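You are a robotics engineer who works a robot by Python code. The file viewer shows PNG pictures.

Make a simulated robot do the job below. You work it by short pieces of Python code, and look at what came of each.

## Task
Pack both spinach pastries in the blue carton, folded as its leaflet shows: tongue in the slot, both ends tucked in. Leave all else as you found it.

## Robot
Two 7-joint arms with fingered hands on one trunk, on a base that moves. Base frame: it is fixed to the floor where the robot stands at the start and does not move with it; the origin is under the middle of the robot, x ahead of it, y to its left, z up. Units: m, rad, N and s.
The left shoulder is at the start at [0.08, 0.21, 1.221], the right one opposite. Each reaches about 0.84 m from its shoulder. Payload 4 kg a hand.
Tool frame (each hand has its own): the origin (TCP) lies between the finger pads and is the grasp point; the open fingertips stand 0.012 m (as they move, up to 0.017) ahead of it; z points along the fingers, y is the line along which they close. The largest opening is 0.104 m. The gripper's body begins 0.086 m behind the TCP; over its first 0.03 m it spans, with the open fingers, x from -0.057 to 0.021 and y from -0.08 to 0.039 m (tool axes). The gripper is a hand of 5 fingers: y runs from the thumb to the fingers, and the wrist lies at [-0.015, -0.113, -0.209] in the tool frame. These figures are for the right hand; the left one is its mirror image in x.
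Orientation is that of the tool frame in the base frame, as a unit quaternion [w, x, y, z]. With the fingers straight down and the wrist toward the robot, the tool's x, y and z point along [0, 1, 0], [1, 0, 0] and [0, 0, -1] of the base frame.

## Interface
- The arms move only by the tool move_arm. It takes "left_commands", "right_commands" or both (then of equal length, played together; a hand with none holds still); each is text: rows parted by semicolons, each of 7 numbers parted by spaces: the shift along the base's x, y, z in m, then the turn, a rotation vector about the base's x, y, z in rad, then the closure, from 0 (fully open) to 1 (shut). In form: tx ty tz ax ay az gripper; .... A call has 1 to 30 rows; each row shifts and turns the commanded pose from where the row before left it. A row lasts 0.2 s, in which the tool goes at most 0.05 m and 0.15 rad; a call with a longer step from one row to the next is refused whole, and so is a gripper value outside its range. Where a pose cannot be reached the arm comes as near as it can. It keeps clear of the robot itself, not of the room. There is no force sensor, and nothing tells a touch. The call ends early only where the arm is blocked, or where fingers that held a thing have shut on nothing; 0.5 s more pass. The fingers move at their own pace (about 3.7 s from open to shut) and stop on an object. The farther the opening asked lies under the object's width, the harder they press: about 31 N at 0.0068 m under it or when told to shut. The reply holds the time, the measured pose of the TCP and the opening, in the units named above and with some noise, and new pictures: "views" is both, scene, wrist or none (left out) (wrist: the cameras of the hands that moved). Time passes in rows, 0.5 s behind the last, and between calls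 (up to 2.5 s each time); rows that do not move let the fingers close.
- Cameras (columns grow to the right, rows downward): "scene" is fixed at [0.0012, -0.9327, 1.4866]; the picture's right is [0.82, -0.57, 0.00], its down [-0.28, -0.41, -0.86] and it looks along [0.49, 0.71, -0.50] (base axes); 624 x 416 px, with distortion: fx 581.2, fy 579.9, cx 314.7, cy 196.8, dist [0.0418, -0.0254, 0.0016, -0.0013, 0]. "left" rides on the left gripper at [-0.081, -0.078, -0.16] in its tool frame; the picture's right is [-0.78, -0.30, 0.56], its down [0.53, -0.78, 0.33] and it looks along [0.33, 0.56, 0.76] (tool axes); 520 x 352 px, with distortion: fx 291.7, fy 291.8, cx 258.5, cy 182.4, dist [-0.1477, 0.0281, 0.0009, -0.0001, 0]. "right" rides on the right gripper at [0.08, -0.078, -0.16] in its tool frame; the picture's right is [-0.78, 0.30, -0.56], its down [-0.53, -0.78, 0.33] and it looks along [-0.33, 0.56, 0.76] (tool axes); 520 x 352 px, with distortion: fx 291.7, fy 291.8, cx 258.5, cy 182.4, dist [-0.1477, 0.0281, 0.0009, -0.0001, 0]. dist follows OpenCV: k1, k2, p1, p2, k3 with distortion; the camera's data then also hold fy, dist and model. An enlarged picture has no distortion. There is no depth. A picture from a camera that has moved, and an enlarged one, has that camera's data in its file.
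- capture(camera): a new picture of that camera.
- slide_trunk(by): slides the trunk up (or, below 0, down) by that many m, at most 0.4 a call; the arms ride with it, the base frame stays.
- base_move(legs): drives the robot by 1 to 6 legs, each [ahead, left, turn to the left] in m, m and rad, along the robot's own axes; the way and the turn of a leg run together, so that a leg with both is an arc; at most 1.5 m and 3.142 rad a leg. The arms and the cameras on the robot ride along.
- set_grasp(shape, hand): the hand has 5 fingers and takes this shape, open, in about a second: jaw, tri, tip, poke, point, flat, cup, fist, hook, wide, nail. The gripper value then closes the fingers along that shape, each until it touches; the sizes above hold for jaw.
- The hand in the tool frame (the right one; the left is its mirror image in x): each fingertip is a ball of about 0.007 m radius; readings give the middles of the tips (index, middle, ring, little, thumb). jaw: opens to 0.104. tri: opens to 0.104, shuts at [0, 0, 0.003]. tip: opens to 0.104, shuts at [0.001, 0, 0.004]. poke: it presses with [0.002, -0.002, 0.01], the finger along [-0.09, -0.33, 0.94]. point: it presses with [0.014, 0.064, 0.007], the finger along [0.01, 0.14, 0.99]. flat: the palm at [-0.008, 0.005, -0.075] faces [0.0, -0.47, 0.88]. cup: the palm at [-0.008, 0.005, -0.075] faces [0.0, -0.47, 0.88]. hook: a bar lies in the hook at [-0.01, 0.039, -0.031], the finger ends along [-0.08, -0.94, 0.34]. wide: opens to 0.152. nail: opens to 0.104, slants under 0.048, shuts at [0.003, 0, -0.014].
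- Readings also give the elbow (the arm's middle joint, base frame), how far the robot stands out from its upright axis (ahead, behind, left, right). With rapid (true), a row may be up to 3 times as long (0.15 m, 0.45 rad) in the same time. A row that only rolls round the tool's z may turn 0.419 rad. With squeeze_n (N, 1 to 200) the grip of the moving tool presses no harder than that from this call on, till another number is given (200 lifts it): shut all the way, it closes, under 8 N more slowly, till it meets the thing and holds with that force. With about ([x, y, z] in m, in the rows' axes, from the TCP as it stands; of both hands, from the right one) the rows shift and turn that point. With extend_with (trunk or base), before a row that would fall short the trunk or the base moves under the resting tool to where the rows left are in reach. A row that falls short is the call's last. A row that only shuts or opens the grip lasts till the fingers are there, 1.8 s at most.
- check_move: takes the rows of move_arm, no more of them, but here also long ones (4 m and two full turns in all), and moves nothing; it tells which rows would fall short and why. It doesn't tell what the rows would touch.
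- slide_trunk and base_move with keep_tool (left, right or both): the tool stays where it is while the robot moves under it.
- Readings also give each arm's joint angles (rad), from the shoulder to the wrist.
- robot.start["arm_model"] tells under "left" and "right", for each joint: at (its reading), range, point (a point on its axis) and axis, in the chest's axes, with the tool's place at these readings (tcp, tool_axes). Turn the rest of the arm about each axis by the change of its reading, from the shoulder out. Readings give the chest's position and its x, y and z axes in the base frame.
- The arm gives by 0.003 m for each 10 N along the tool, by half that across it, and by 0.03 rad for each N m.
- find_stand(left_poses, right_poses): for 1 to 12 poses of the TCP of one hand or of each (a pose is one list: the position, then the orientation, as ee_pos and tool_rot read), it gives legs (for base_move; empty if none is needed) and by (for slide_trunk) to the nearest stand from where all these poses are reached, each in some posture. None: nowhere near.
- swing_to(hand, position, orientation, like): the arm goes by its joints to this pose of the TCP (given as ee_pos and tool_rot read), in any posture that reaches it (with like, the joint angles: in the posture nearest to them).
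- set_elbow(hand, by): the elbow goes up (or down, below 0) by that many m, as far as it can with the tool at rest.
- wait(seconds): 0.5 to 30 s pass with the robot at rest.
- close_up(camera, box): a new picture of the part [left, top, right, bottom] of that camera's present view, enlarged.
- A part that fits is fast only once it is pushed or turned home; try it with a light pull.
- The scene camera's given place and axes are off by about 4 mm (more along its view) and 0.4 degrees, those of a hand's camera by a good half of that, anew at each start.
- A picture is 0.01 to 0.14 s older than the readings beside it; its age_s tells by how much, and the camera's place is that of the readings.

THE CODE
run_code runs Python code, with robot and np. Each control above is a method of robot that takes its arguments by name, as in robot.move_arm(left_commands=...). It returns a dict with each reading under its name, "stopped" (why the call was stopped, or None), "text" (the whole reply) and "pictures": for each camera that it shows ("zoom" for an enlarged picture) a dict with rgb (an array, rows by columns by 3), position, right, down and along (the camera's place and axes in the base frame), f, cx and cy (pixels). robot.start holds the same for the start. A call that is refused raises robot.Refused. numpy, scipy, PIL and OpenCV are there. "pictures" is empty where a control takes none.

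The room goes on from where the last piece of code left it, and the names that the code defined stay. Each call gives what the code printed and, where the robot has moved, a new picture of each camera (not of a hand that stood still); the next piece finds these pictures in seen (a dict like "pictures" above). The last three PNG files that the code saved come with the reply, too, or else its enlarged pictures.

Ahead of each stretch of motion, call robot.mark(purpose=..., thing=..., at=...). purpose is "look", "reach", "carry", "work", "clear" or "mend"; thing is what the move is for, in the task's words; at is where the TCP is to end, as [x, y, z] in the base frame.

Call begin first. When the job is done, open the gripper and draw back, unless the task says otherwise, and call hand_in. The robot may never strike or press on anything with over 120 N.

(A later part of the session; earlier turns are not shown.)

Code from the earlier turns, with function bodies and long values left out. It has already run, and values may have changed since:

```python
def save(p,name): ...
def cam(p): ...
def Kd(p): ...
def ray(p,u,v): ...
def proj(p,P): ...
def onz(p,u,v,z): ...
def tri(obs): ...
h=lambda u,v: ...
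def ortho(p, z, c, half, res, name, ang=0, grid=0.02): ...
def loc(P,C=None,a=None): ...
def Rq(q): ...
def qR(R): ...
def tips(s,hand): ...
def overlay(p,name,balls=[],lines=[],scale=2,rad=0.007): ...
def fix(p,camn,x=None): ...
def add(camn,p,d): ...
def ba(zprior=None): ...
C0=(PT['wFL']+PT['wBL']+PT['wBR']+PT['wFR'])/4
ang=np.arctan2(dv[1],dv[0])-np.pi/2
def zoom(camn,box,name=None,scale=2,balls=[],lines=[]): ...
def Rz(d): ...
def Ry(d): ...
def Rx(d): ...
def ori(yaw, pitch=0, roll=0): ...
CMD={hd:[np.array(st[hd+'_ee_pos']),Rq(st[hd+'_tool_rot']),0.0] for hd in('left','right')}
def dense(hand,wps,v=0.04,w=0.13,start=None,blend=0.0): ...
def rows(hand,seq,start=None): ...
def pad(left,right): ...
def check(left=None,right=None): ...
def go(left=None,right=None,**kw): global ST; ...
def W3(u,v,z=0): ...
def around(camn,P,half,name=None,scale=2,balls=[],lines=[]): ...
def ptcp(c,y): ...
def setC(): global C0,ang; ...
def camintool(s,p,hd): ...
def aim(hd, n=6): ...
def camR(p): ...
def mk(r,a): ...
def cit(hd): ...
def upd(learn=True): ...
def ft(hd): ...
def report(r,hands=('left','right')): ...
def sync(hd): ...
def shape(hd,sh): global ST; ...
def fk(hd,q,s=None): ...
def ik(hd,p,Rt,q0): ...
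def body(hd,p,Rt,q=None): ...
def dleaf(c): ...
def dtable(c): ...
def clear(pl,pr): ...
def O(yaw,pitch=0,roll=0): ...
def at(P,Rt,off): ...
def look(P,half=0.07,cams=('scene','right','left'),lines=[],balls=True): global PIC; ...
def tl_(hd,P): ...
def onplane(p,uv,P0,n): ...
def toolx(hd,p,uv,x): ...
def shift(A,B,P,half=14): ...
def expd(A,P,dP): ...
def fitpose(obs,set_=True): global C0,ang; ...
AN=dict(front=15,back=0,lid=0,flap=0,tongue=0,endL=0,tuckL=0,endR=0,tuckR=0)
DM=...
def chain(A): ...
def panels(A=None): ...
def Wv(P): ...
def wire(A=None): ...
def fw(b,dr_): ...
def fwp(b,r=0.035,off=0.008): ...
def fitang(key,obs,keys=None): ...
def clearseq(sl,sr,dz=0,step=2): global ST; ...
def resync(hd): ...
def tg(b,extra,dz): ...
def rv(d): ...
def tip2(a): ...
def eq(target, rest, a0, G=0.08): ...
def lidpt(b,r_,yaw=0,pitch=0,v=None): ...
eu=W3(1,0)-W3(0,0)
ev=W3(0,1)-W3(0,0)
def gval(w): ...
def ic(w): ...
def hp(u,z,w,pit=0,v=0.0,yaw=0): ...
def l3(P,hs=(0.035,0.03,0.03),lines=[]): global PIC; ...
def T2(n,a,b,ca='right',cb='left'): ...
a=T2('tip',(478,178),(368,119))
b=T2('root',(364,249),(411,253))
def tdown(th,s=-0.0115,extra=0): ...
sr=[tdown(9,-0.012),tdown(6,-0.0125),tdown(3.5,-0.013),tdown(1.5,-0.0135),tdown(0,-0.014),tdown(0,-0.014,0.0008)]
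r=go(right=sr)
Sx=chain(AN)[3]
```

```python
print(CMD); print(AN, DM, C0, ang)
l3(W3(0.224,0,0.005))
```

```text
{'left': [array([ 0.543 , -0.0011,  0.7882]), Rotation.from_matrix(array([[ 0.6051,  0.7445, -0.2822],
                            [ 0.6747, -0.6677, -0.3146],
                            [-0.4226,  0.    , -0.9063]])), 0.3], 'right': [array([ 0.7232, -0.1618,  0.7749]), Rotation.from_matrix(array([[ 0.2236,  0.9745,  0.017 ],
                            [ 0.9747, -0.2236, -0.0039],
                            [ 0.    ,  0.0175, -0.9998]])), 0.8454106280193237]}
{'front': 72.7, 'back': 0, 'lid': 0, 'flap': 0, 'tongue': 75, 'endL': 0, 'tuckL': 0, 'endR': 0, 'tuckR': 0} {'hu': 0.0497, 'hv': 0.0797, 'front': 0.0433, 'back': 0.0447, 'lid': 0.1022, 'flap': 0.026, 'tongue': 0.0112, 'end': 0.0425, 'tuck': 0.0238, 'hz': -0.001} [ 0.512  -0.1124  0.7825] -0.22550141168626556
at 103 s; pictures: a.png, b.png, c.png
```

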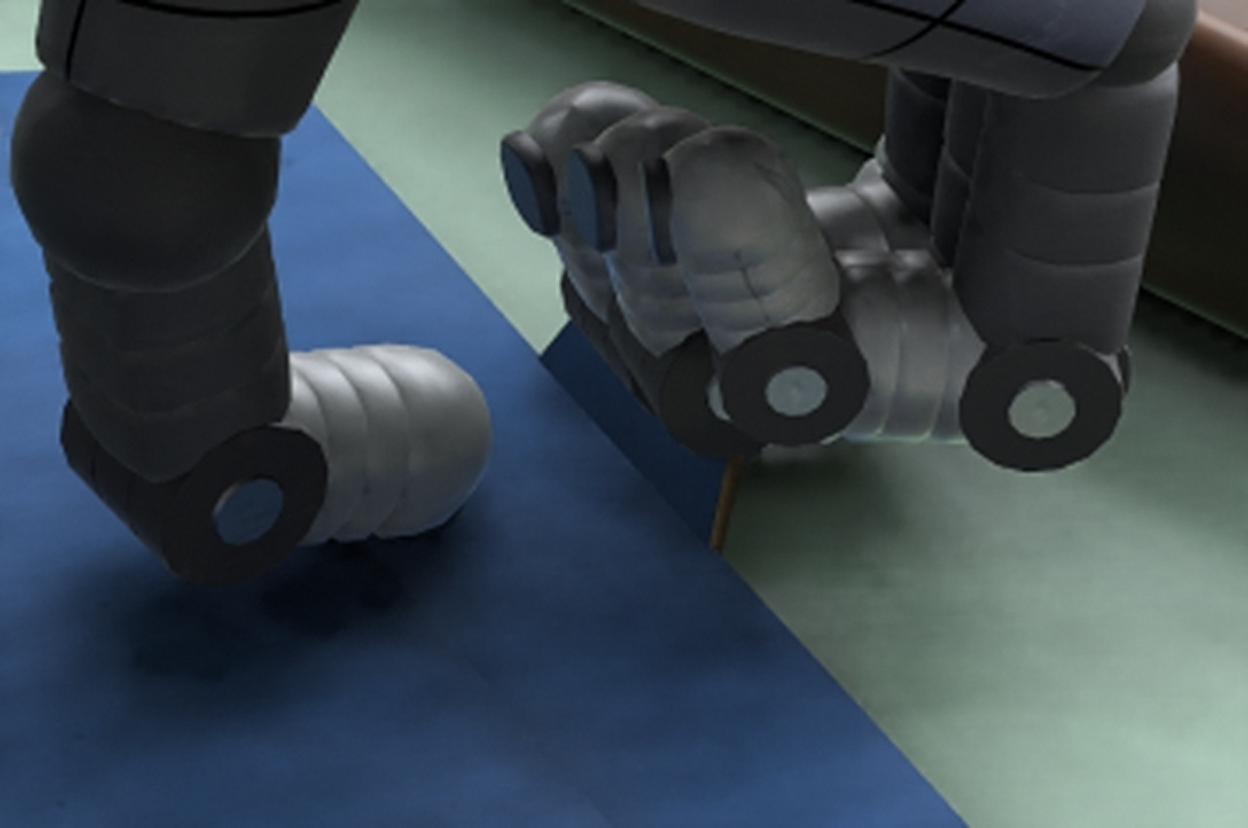

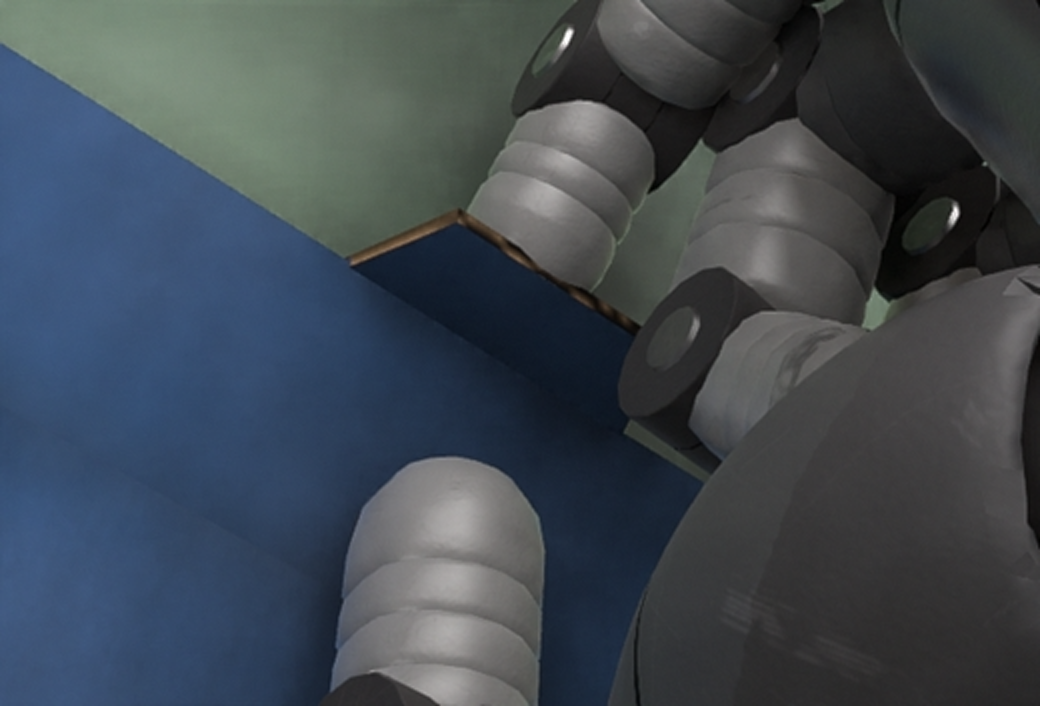

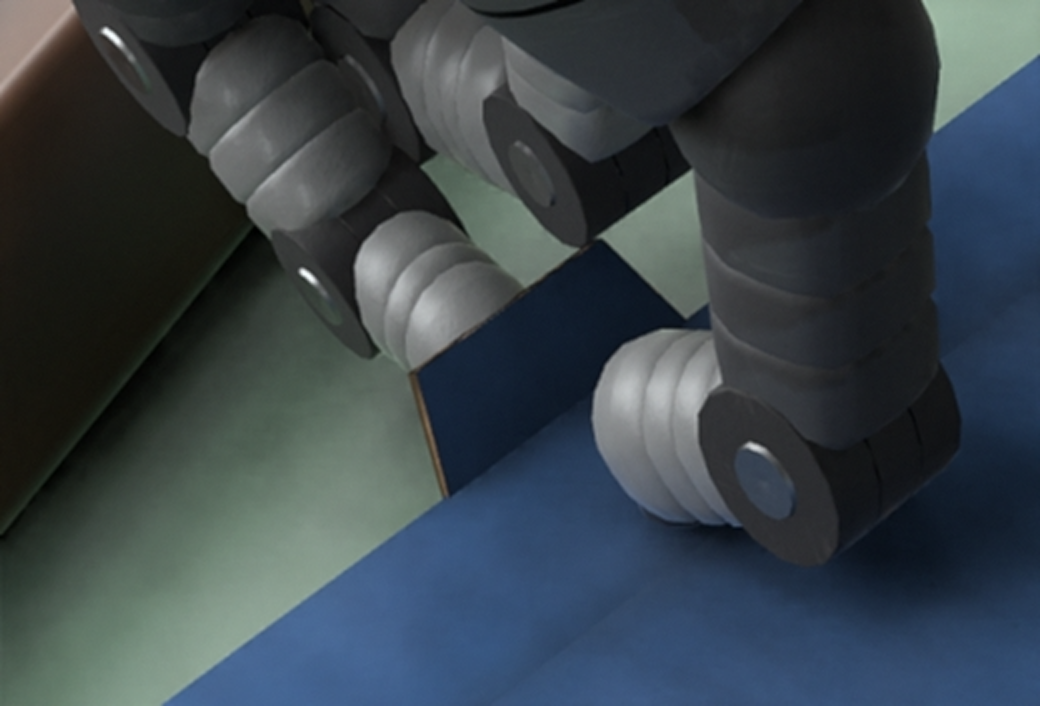

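```python
print([ (loc(p)*1000).round(1) for p in ft('right')])
wps=[hp(0.2280,0.0125,0.016,6),hp(0.2240,0.0160,0.016,10),hp(0.2205,0.0165,0.016,10)]
s=dense('right',wps,v=0.003,w=0.05)
clearseq(None,s,step=3)
robot.mark(purpose='work',thing='tongue of the blue carton',at=[float(x) for x in s[-1][0]])
go(right=s)
print([ (loc(p)*1000).round(1) for p in ft('right')])
l3(W3(0.220,0,0.005))
```

```text
[array([235.4,   1.2,   6.4]), array([214.9, -11.3,  39.7]), array([212.3, -26.5,  48. ]), array([211.3, -38.4,  53.8]), array([203.4,   1.1,   7.7])]
 0 | [-0.1  0.3 -0.1  1.3  0.7 -1.3 -0.5] e0.000 leaf 0.053 tab 0.048 | [-0.3  0.6  0.2  1.  -0.4 -0.9  0.4] e0.000 leaf 0.098 tab 0.060 | btw 0.071 8 0
 3 | [-0.1  0.3 -0.1  1.3  0.7 -1.3 -0.5] e0.000 leaf 0.053 tab 0.048 | [-0.3  0.5  0.2  1.1 -0.4 -0.8  0.4] e0.000 leaf 0.103 tab 0.059 | btw 0.052 8 0
 4 | [-0.1  0.3 -0.1  1.3  0.7 -1.3 -0.5] e0.000 leaf 0.053 tab 0.048 | [-0.3  0.5  0.2  1.1 -0.4 -0.8  0.5] e0.000 leaf 0.105 tab 0.060 | btw 0.050 8 0
right pos [ 0.7175 -0.1587  0.7804] err mm [ 2.2  1.3 -1.3] rot [-0.003  0.007 -0.001] w 0.0176 q [-0.3   0.49  0.22  1.1  -0.44 -0.82  0.46]
[array([223.7,   3.4,  14.5]), array([199. ,  -8.8,  43.6]), array([195.1, -24. ,  51.5]), array([193.2, -35.8,  57.2]), array([191.7,   4. ,   8.6])]
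at 105 s; pictures: scene, right, a.png, b.png, c.png
```

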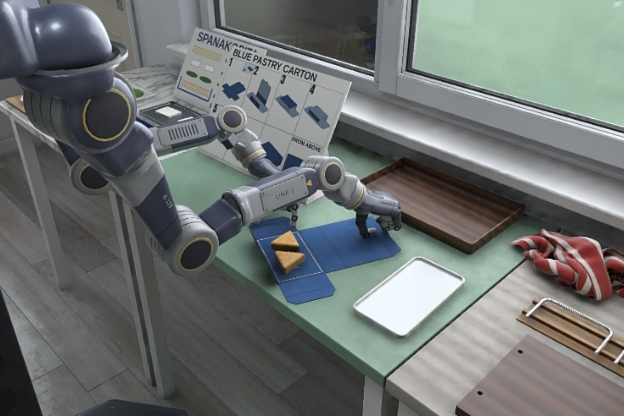

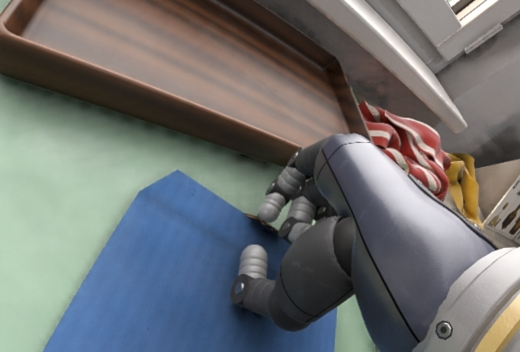

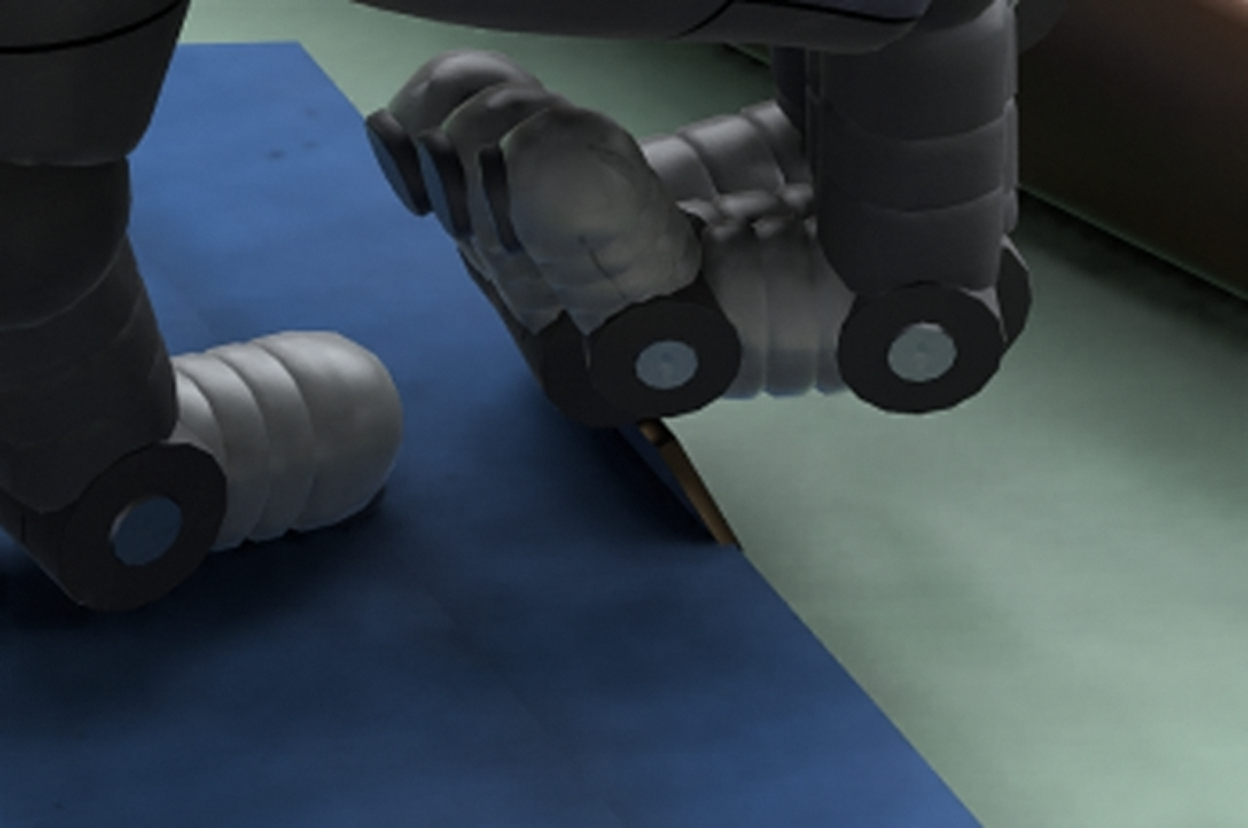

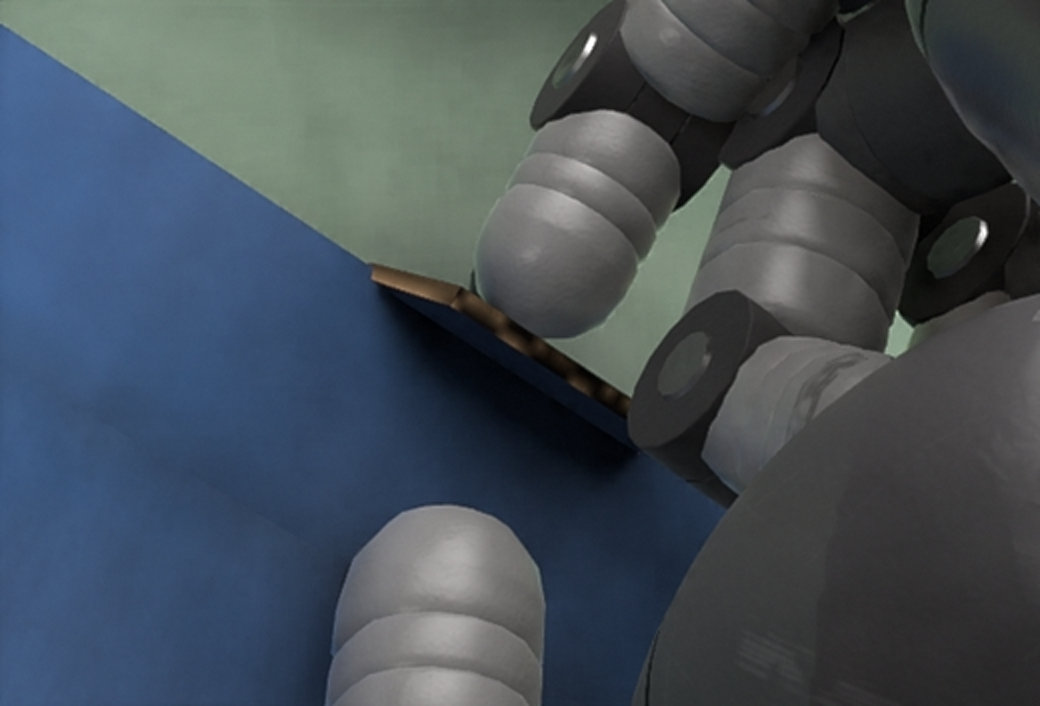

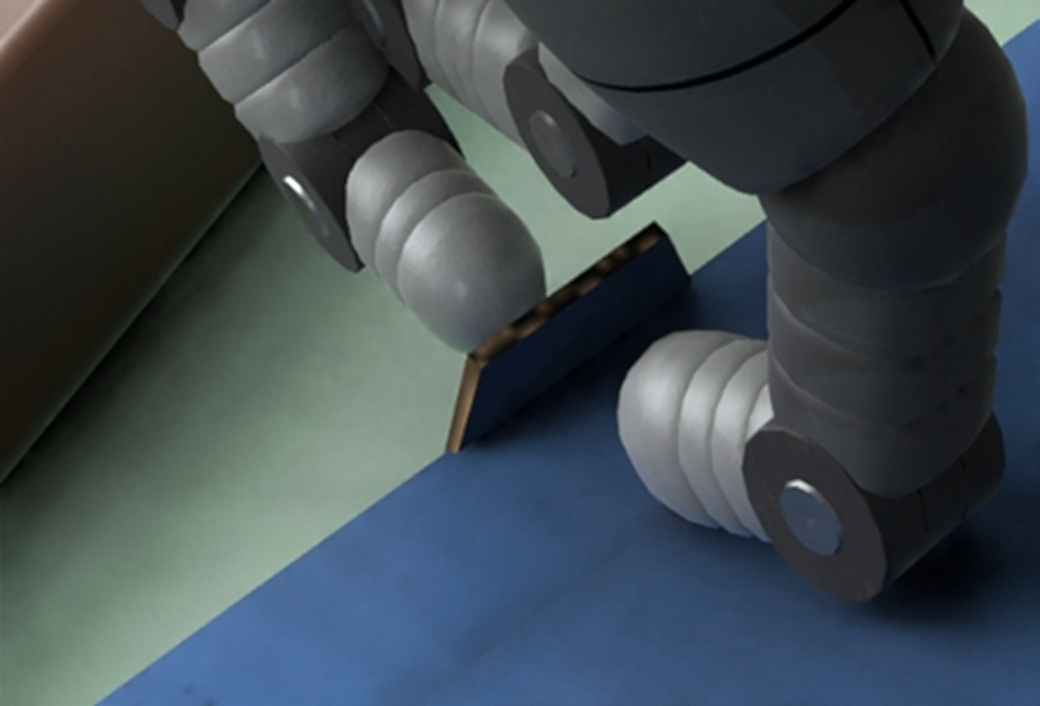

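```python
a=T2('baseL',(372,272),(456,450),'right','left'); b=T2('tipL',(457,298),(476,360),'right','left')
c=T2('baseR',(731,545),(688,270),'scene','left'); d=T2('tipR',(655,433),(660,230),'scene','left')
```

```text
baseL [0.2186 0.0144 0.0045] [0.0017, 0.0017] tool [ 0.0154  0.0105 -0.0035]
tipL [0.2138 0.0108 0.0135] [0.0015, 0.0015] tool [ 0.0118  0.0074 -0.0133]
baseR [ 0.2187 -0.019   0.0048] [0.0002, 0.0002] tool [-0.018   0.0107 -0.0038]
tipR [ 0.2132 -0.0141  0.0139] [0.0002, 0.0002] tool [-0.0131  0.0069 -0.0137]
at 105 s; pictures: none, as the robot has not moved
```

```python
AN.update(tongue=110,flap=10)
l3(W3(0.0,0,0.005),(0.11,0,0.11),lines=wire())
```

```text
at 105 s; pictures: a.png, c.png
```

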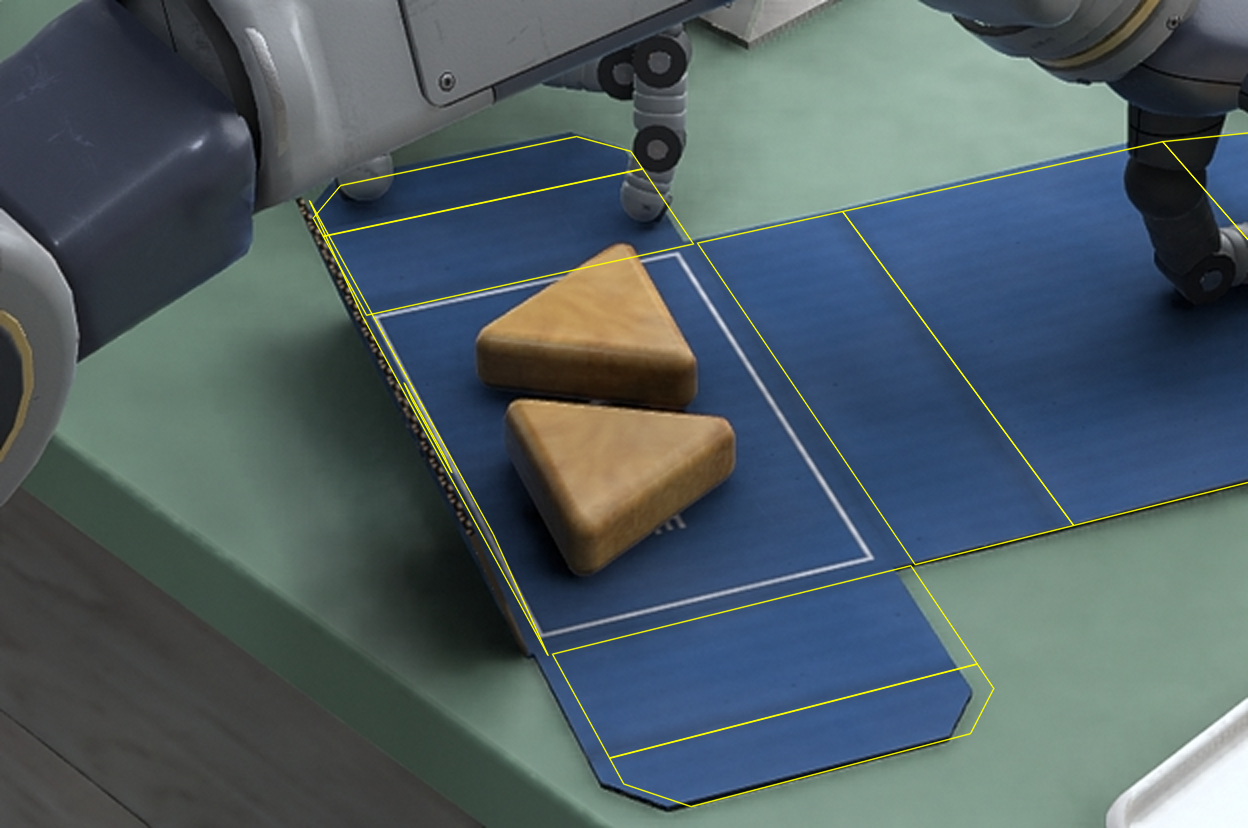

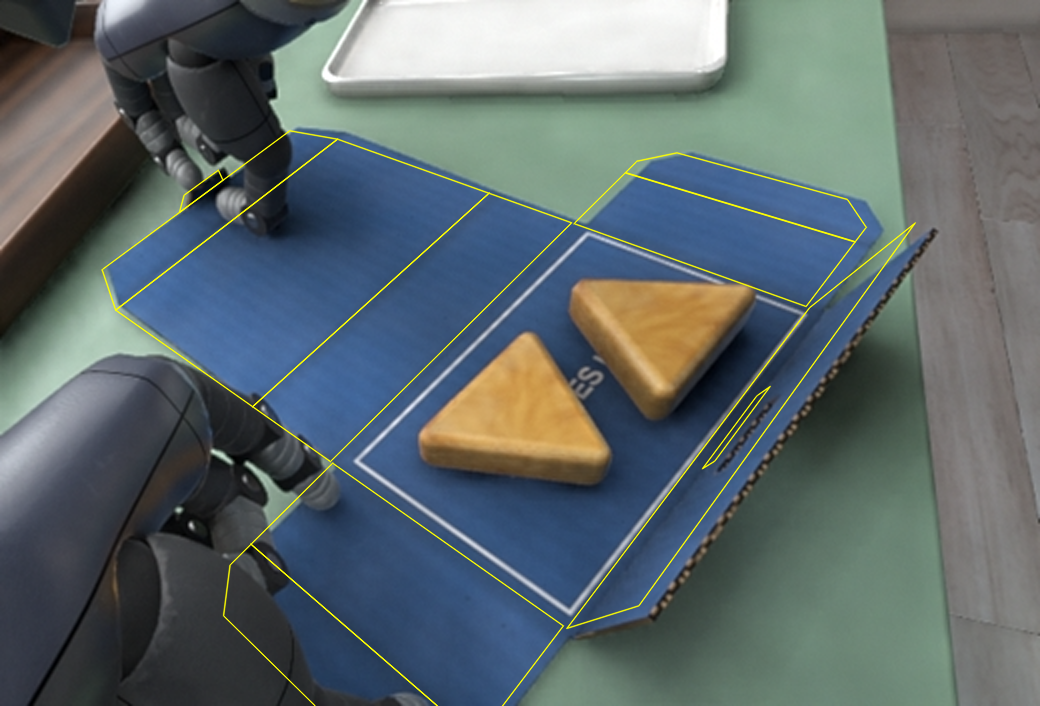

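```python
cen=CMD['right'][0]+CMD['right'][1].apply(ic(0.016))
def refit(obs):
    global eu,ev
    fitpose(obs); eu=np.array([np.cos(ang),np.sin(ang),0]); ev=np.array([-np.sin(ang),np.cos(ang),0])
sc=PIC['scene']; lf=PIC['left']
refit([(sc,(377,318),[-0.0444,0.0747,0]),(sc,(678,254),[0.0444,0.0747,0]),(sc,(871,558),[0.0444,-0.0747,0]),(sc,(543,635),[-0.0444,-0.0747,0]),
       (lf,(357,461),[0.0444,0.0747,0]),(lf,(589,234),[0.0444,-0.0747,0]),(lf,(571,612),[-0.0444,0.0747,0]),(lf,(803,313),[-0.0444,-0.0747,0])])
c=loc(cen); print('nominal centre now',c)
wps=[hp(c[0]+0.007,0.0170,0.016,10.5,v=c[1]-0.002),hp(c[0]+0.011,0.0195,0.016,13,v=c[1]-0.004)]
s=dense('right',wps,v=0.003,w=0.05)
clearseq(None,s,step=3)
robot.mark(purpose='mend',thing='tongue of the blue carton',at=[float(x) for x in s[-1][0]])
go(right=s)
print([ (loc(p)*1000).round(1) for p in ft('right')])
l3(W3(0.224,0,0.005))
```

```text
moved (u,v) mm [-4.  -0.1] turn -0.79 res [-0.7  0.4 -0.4  0.6 -0.   0.7 -0.5  0.8 -0.4 -0.2 -0.8 -0.3 -0.7 -0.3 -0.1  0.4]
[ 0.5081 -0.1115  0.7825] -13.707145067371046
nominal centre now [0.2245 0.0032 0.0165]
 0 | [-0.1  0.3 -0.1  1.3  0.7 -1.3 -0.5] e0.000 leaf 0.053 tab 0.048 | [-0.3  0.5  0.2  1.1 -0.4 -0.8  0.5] e0.000 leaf 0.104 tab 0.060 | btw 0.052 8 0
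 3 | [-0.1  0.3 -0.1  1.3  0.7 -1.3 -0.5] e0.000 leaf 0.053 tab 0.048 | [-0.3  0.5  0.2  1.1 -0.5 -0.8  0.5] e0.000 leaf 0.103 tab 0.060 | btw 0.053 8 0
 4 | [-0.1  0.3 -0.1  1.3  0.7 -1.3 -0.5] e0.000 leaf 0.053 tab 0.048 | [-0.3  0.5  0.2  1.1 -0.5 -0.7  0.5] e0.000 leaf 0.103 tab 0.059 | btw 0.052 8 0
right pos [ 0.7278 -0.1664  0.7845] err mm [1.8 0.2 0.5] rot [ 0.004  0.004 -0.001] w 0.0156 q [-0.29  0.49  0.22  1.08 -0.48 -0.75  0.5 ]
[array([238.6,   1.6,  18.6]), array([212.3, -11.1,  46.9]), array([208. , -26.3,  54.5]), array([205.8, -38.3,  60.1]), array([207.2,   2.1,  13.3])]
at 107 s; pictures: scene, right, a.png, b.png, c.png
```

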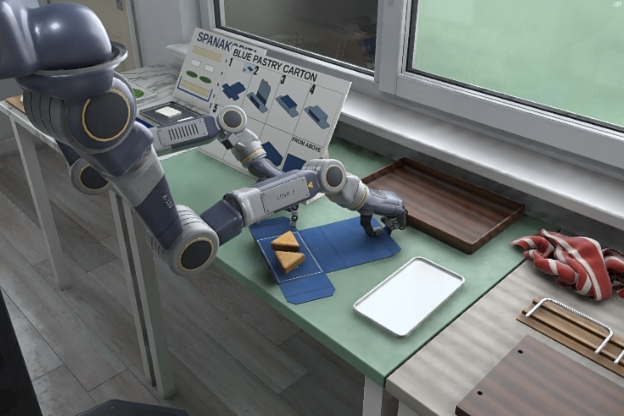

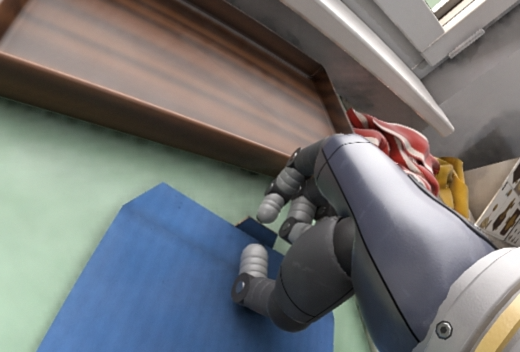

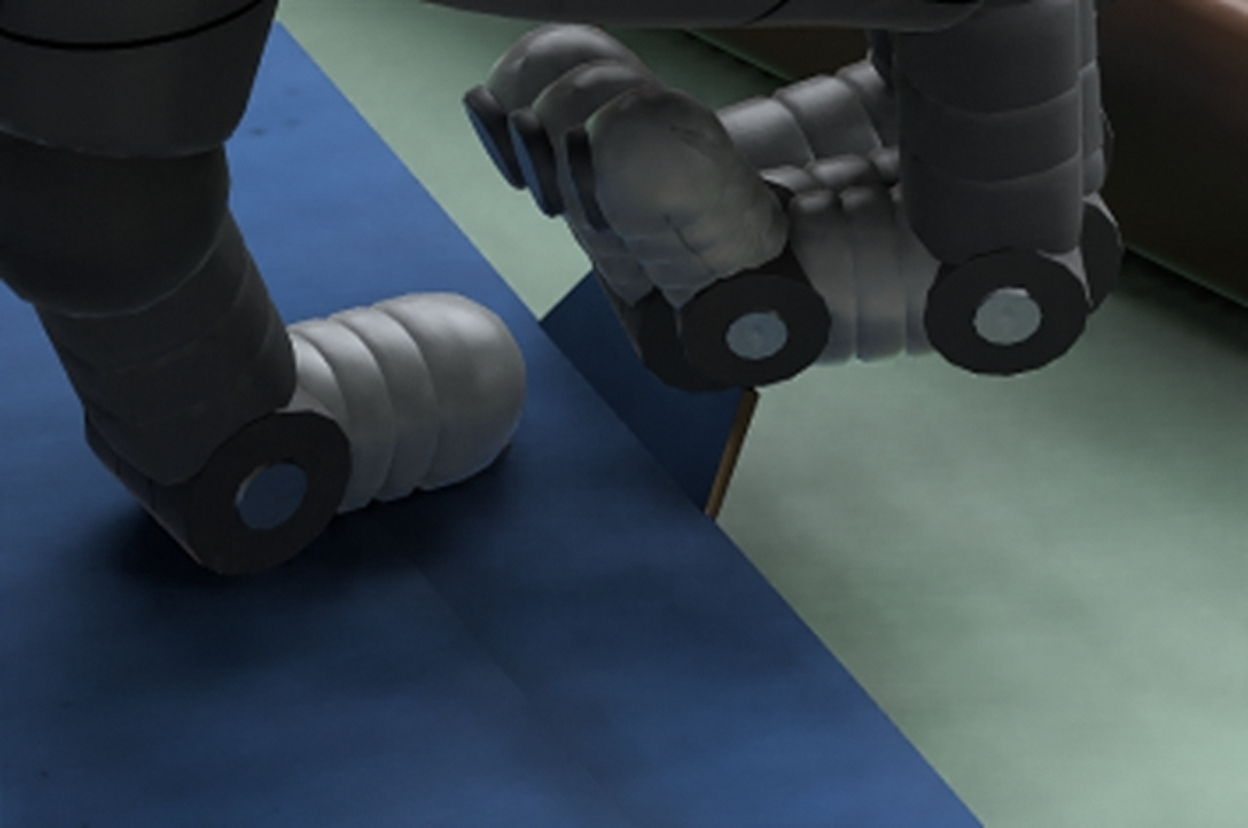

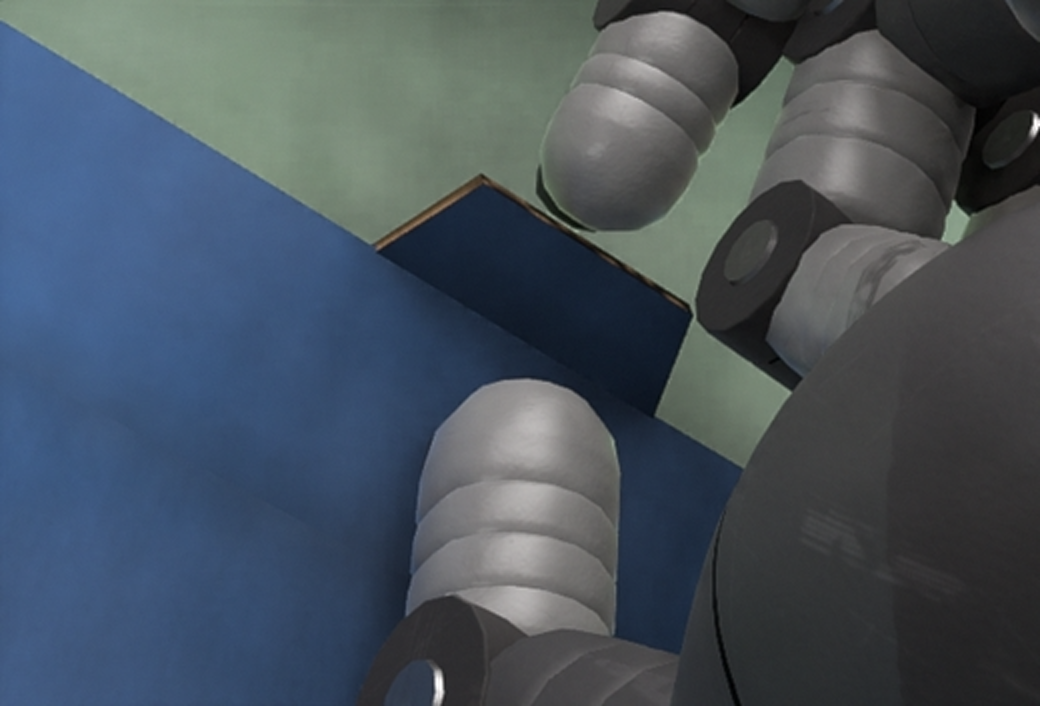

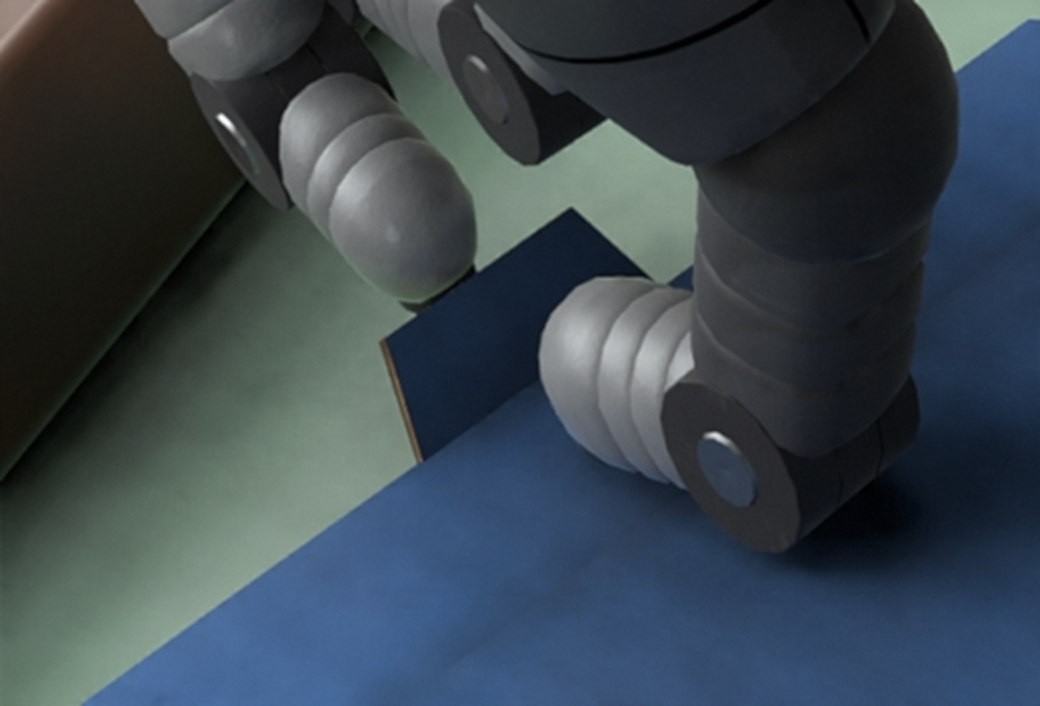

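```python
a=T2('baseL',(377,248),(420,461),'right','left'); b=T2('tipL',(482,179),(383,342),'right','left')
c=T2('baseR',(710,517),(655,417),'scene','right'); d=T2('tipR',(753,392),(571,208),'scene','left'); d=T2('tipR',(753,392),(692,312),'scene','right')
T2('baseL',(540,322),(420,461),'scene','left')
T2('nailL',(540,197),(414,311)); T2('ball',(617,155),(402,228)); T2('thumb IP',(270,495),(727,467),'scene','left')
```

```text
baseL [0.2252 0.0159 0.0046] [0.0007, 0.0007] tool [ 0.0178  0.0011 -0.0028]
tipL [0.2309 0.0119 0.0131] [0.0007, 0.0007] tool [ 0.0138  0.0085 -0.0098]
baseR [ 0.2242 -0.0147  0.0052] [0.0003, 0.0003] tool [-0.0128  0.0003 -0.0036]
tipR [ 0.2286 -0.012   0.0148] [0.0002, 0.0002] tool [-0.0102  0.0067 -0.012 ]
tipR [ 0.2296 -0.0107  0.0142] [0.0002, 0.0002] tool [-0.0089  0.0075 -0.0111]
baseL [0.2232 0.0161 0.006 ] [0.0001, 0.0001] tool [ 0.018  -0.0006 -0.0046]
nailL [0.2335 0.0058 0.0123] [0.0003, 0.0003] tool [ 0.0077  0.011  -0.0084]
ball [0.2391 0.0011 0.0165] [0.0004, 0.0004] tool [ 0.0029  0.0173 -0.0112]
thumb IP [0.1908 0.0014 0.0065] [0.0015, 0.0015] tool [ 0.0033 -0.032  -0.0124]
at 107 s; pictures: none, as the robot has not moved
```

```python
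v0=-0.0008
wps=[hp(0.2305,0.0210,0.016,18,v0),hp(0.2255,0.0212,0.016,18.5,v0),hp(0.2210,0.0200,0.016,17,v0),hp(0.2170,0.0183,0.016,14.5,v0)]
s=dense('right',wps,v=0.003,w=0.05)
clearseq(None,s,step=3)
robot.mark(purpose='work',thing='tongue of the blue carton',at=[float(x) for x in s[-1][0]])
go(right=s)
print([ (loc(p)*1000).round(1) for p in ft('right')])
l3(W3(0.220,0,0.005))
```

```text
0 | [-0.1  0.3 -0.1  1.3  0.7 -1.3 -0.5] e0.000 leaf 0.053 tab 0.048 | [-0.3  0.5  0.2  1.1 -0.5 -0.7  0.5] e0.000 leaf 0.104 tab 0.057 | btw 0.044 8 0
 3 | [-0.1  0.3 -0.1  1.3  0.7 -1.3 -0.5] e0.000 leaf 0.053 tab 0.048 | [-0.3  0.4  0.2  1.1 -0.6 -0.7  0.6] e0.000 leaf 0.108 tab 0.055 | btw 0.033 8 0
 6 | [-0.1  0.3 -0.1  1.3  0.7 -1.3 -0.5] e0.000 leaf 0.053 tab 0.048 | [-0.3  0.4  0.2  1.2 -0.5 -0.7  0.5] e0.000 leaf 0.110 tab 0.056 | btw 0.037 8 0
right pos [ 0.7086 -0.1628  0.7825] err mm [ 0.1 -0.5 -0.1] rot [ 0.002 -0.002 -0.001] w 0.016 q [-0.32  0.41  0.22  1.16 -0.51 -0.74  0.56]
[array([218.6,   0.6,  17. ]), array([191.3, -12.1,  44.5]), array([186.8, -27.3,  51.9]), array([184.4, -39.2,  57.4]), array([187.3,   1.1,  10.7])]
at 108 s; pictures: scene, right, a.png, b.png, c.png
```

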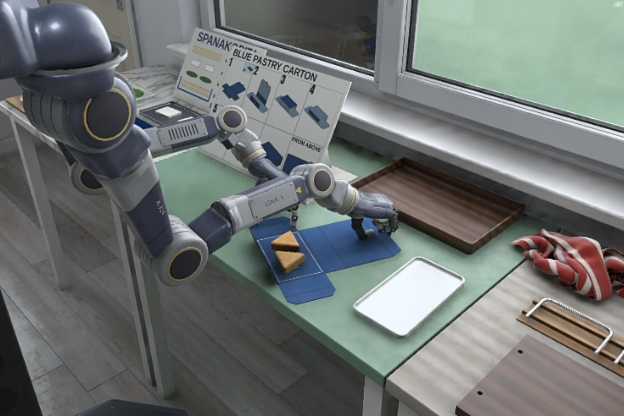

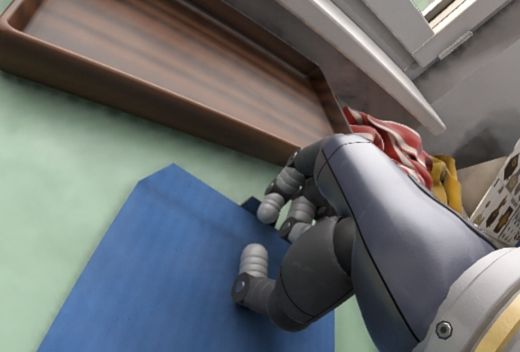

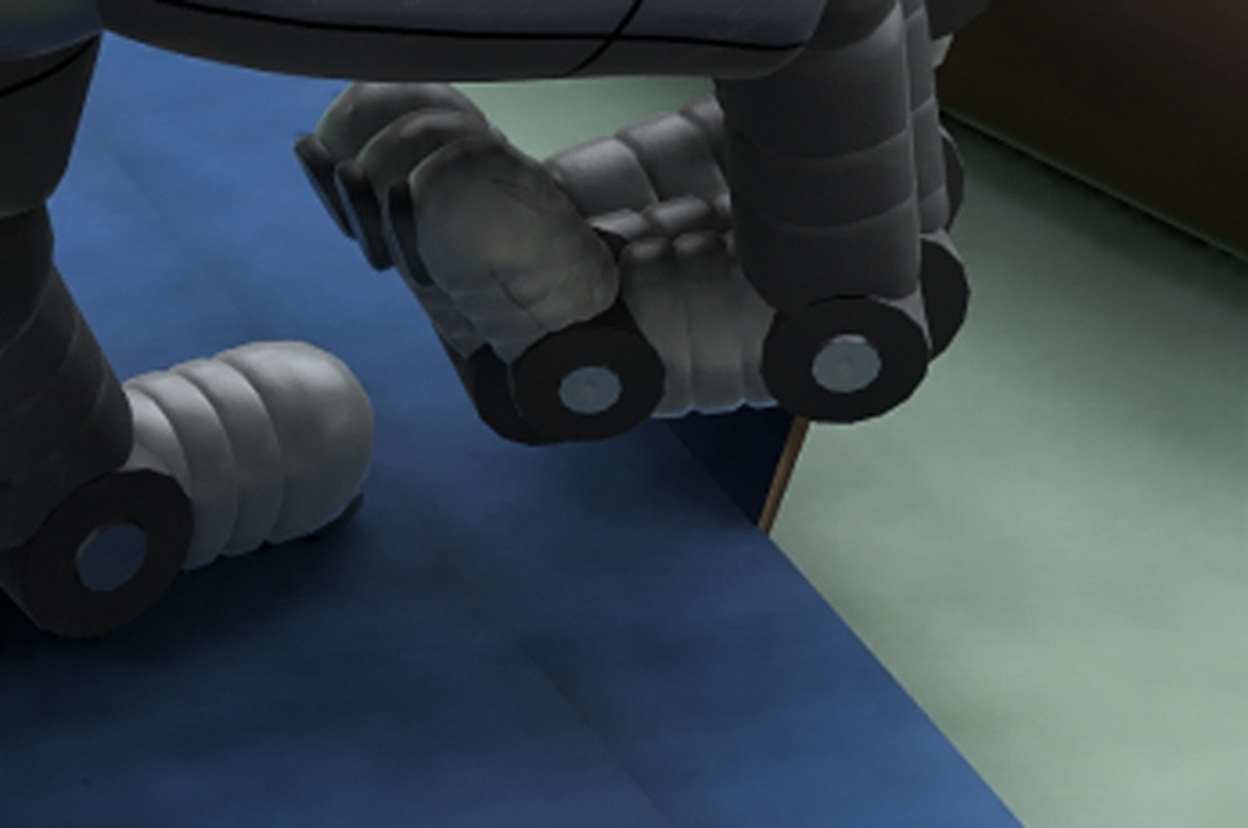

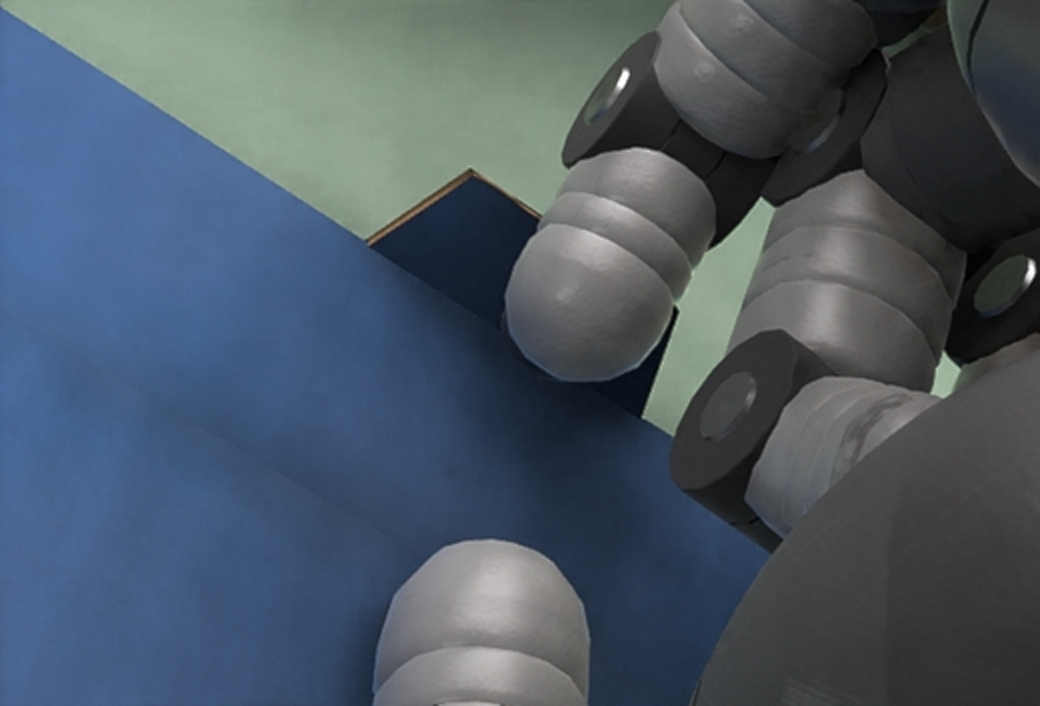

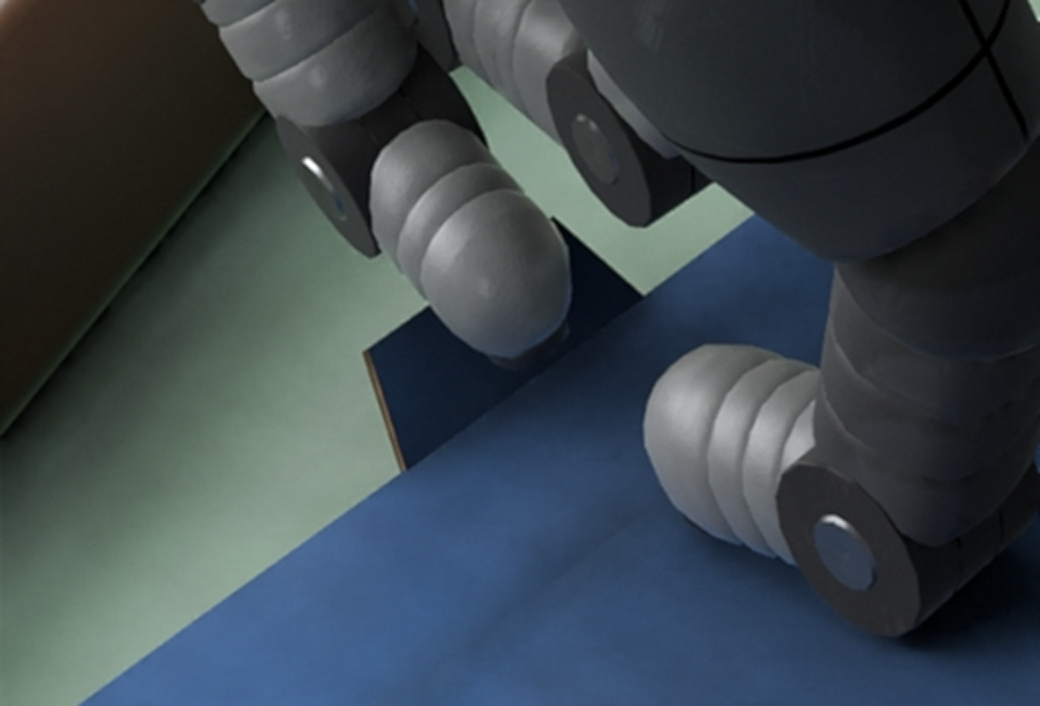

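```python
a=T2('baseL',(369,243),(403,470),'right','left'); b=T2('tipL',(472,172),(366,351),'right','left')
c=T2('baseR',(763,531),(643,296),'scene','left'); c=T2('baseR',(643,417),(643,296),'right','left'); d=T2('tipR',(678,310),(555,216),'right','left')
T2('nailL',(505,350),(505,366)); T2('ball',(590,300),(495,285))
l3(W3(0.218,0,0.010),(0.02,0.016,0.016))
from PIL import Image
for n in 'abc':
    im=np.array(Image.open(n+'.png')).astype(float)/255; Image.fromarray((np.clip(im*1.5,0,1)**0.6*255).astype('uint8')).save(n+'.png')
```

```text
baseL [0.2215 0.017  0.0046] [0.0001, 0.0001] tool [ 0.0188  0.0154 -0.0006]
tipL [0.2268 0.0133 0.0133] [0.0, 0.0] tool [ 0.0151  0.0227 -0.0077]
baseR [ 0.2236 -0.0157  0.0032] [0.0, 0.0] tool [-0.0139  0.0171  0.0013]
baseR [ 0.2215 -0.0144  0.0045] [0.0001, 0.0001] tool [-0.0126  0.0154 -0.0005]
tipR [ 0.2262 -0.0105  0.0136] [0.0003, 0.0003] tool [-0.0087  0.0223 -0.0081]
nailL [0.2091 0.0084 0.0151] [0.0006, 0.0006] tool [ 0.0102  0.006  -0.0139]
ball [0.2175 0.0021 0.0169] [0.0005, 0.0005] tool [ 0.0039  0.0146 -0.0135]
at 108 s; pictures: a.png, b.png, c.png
```

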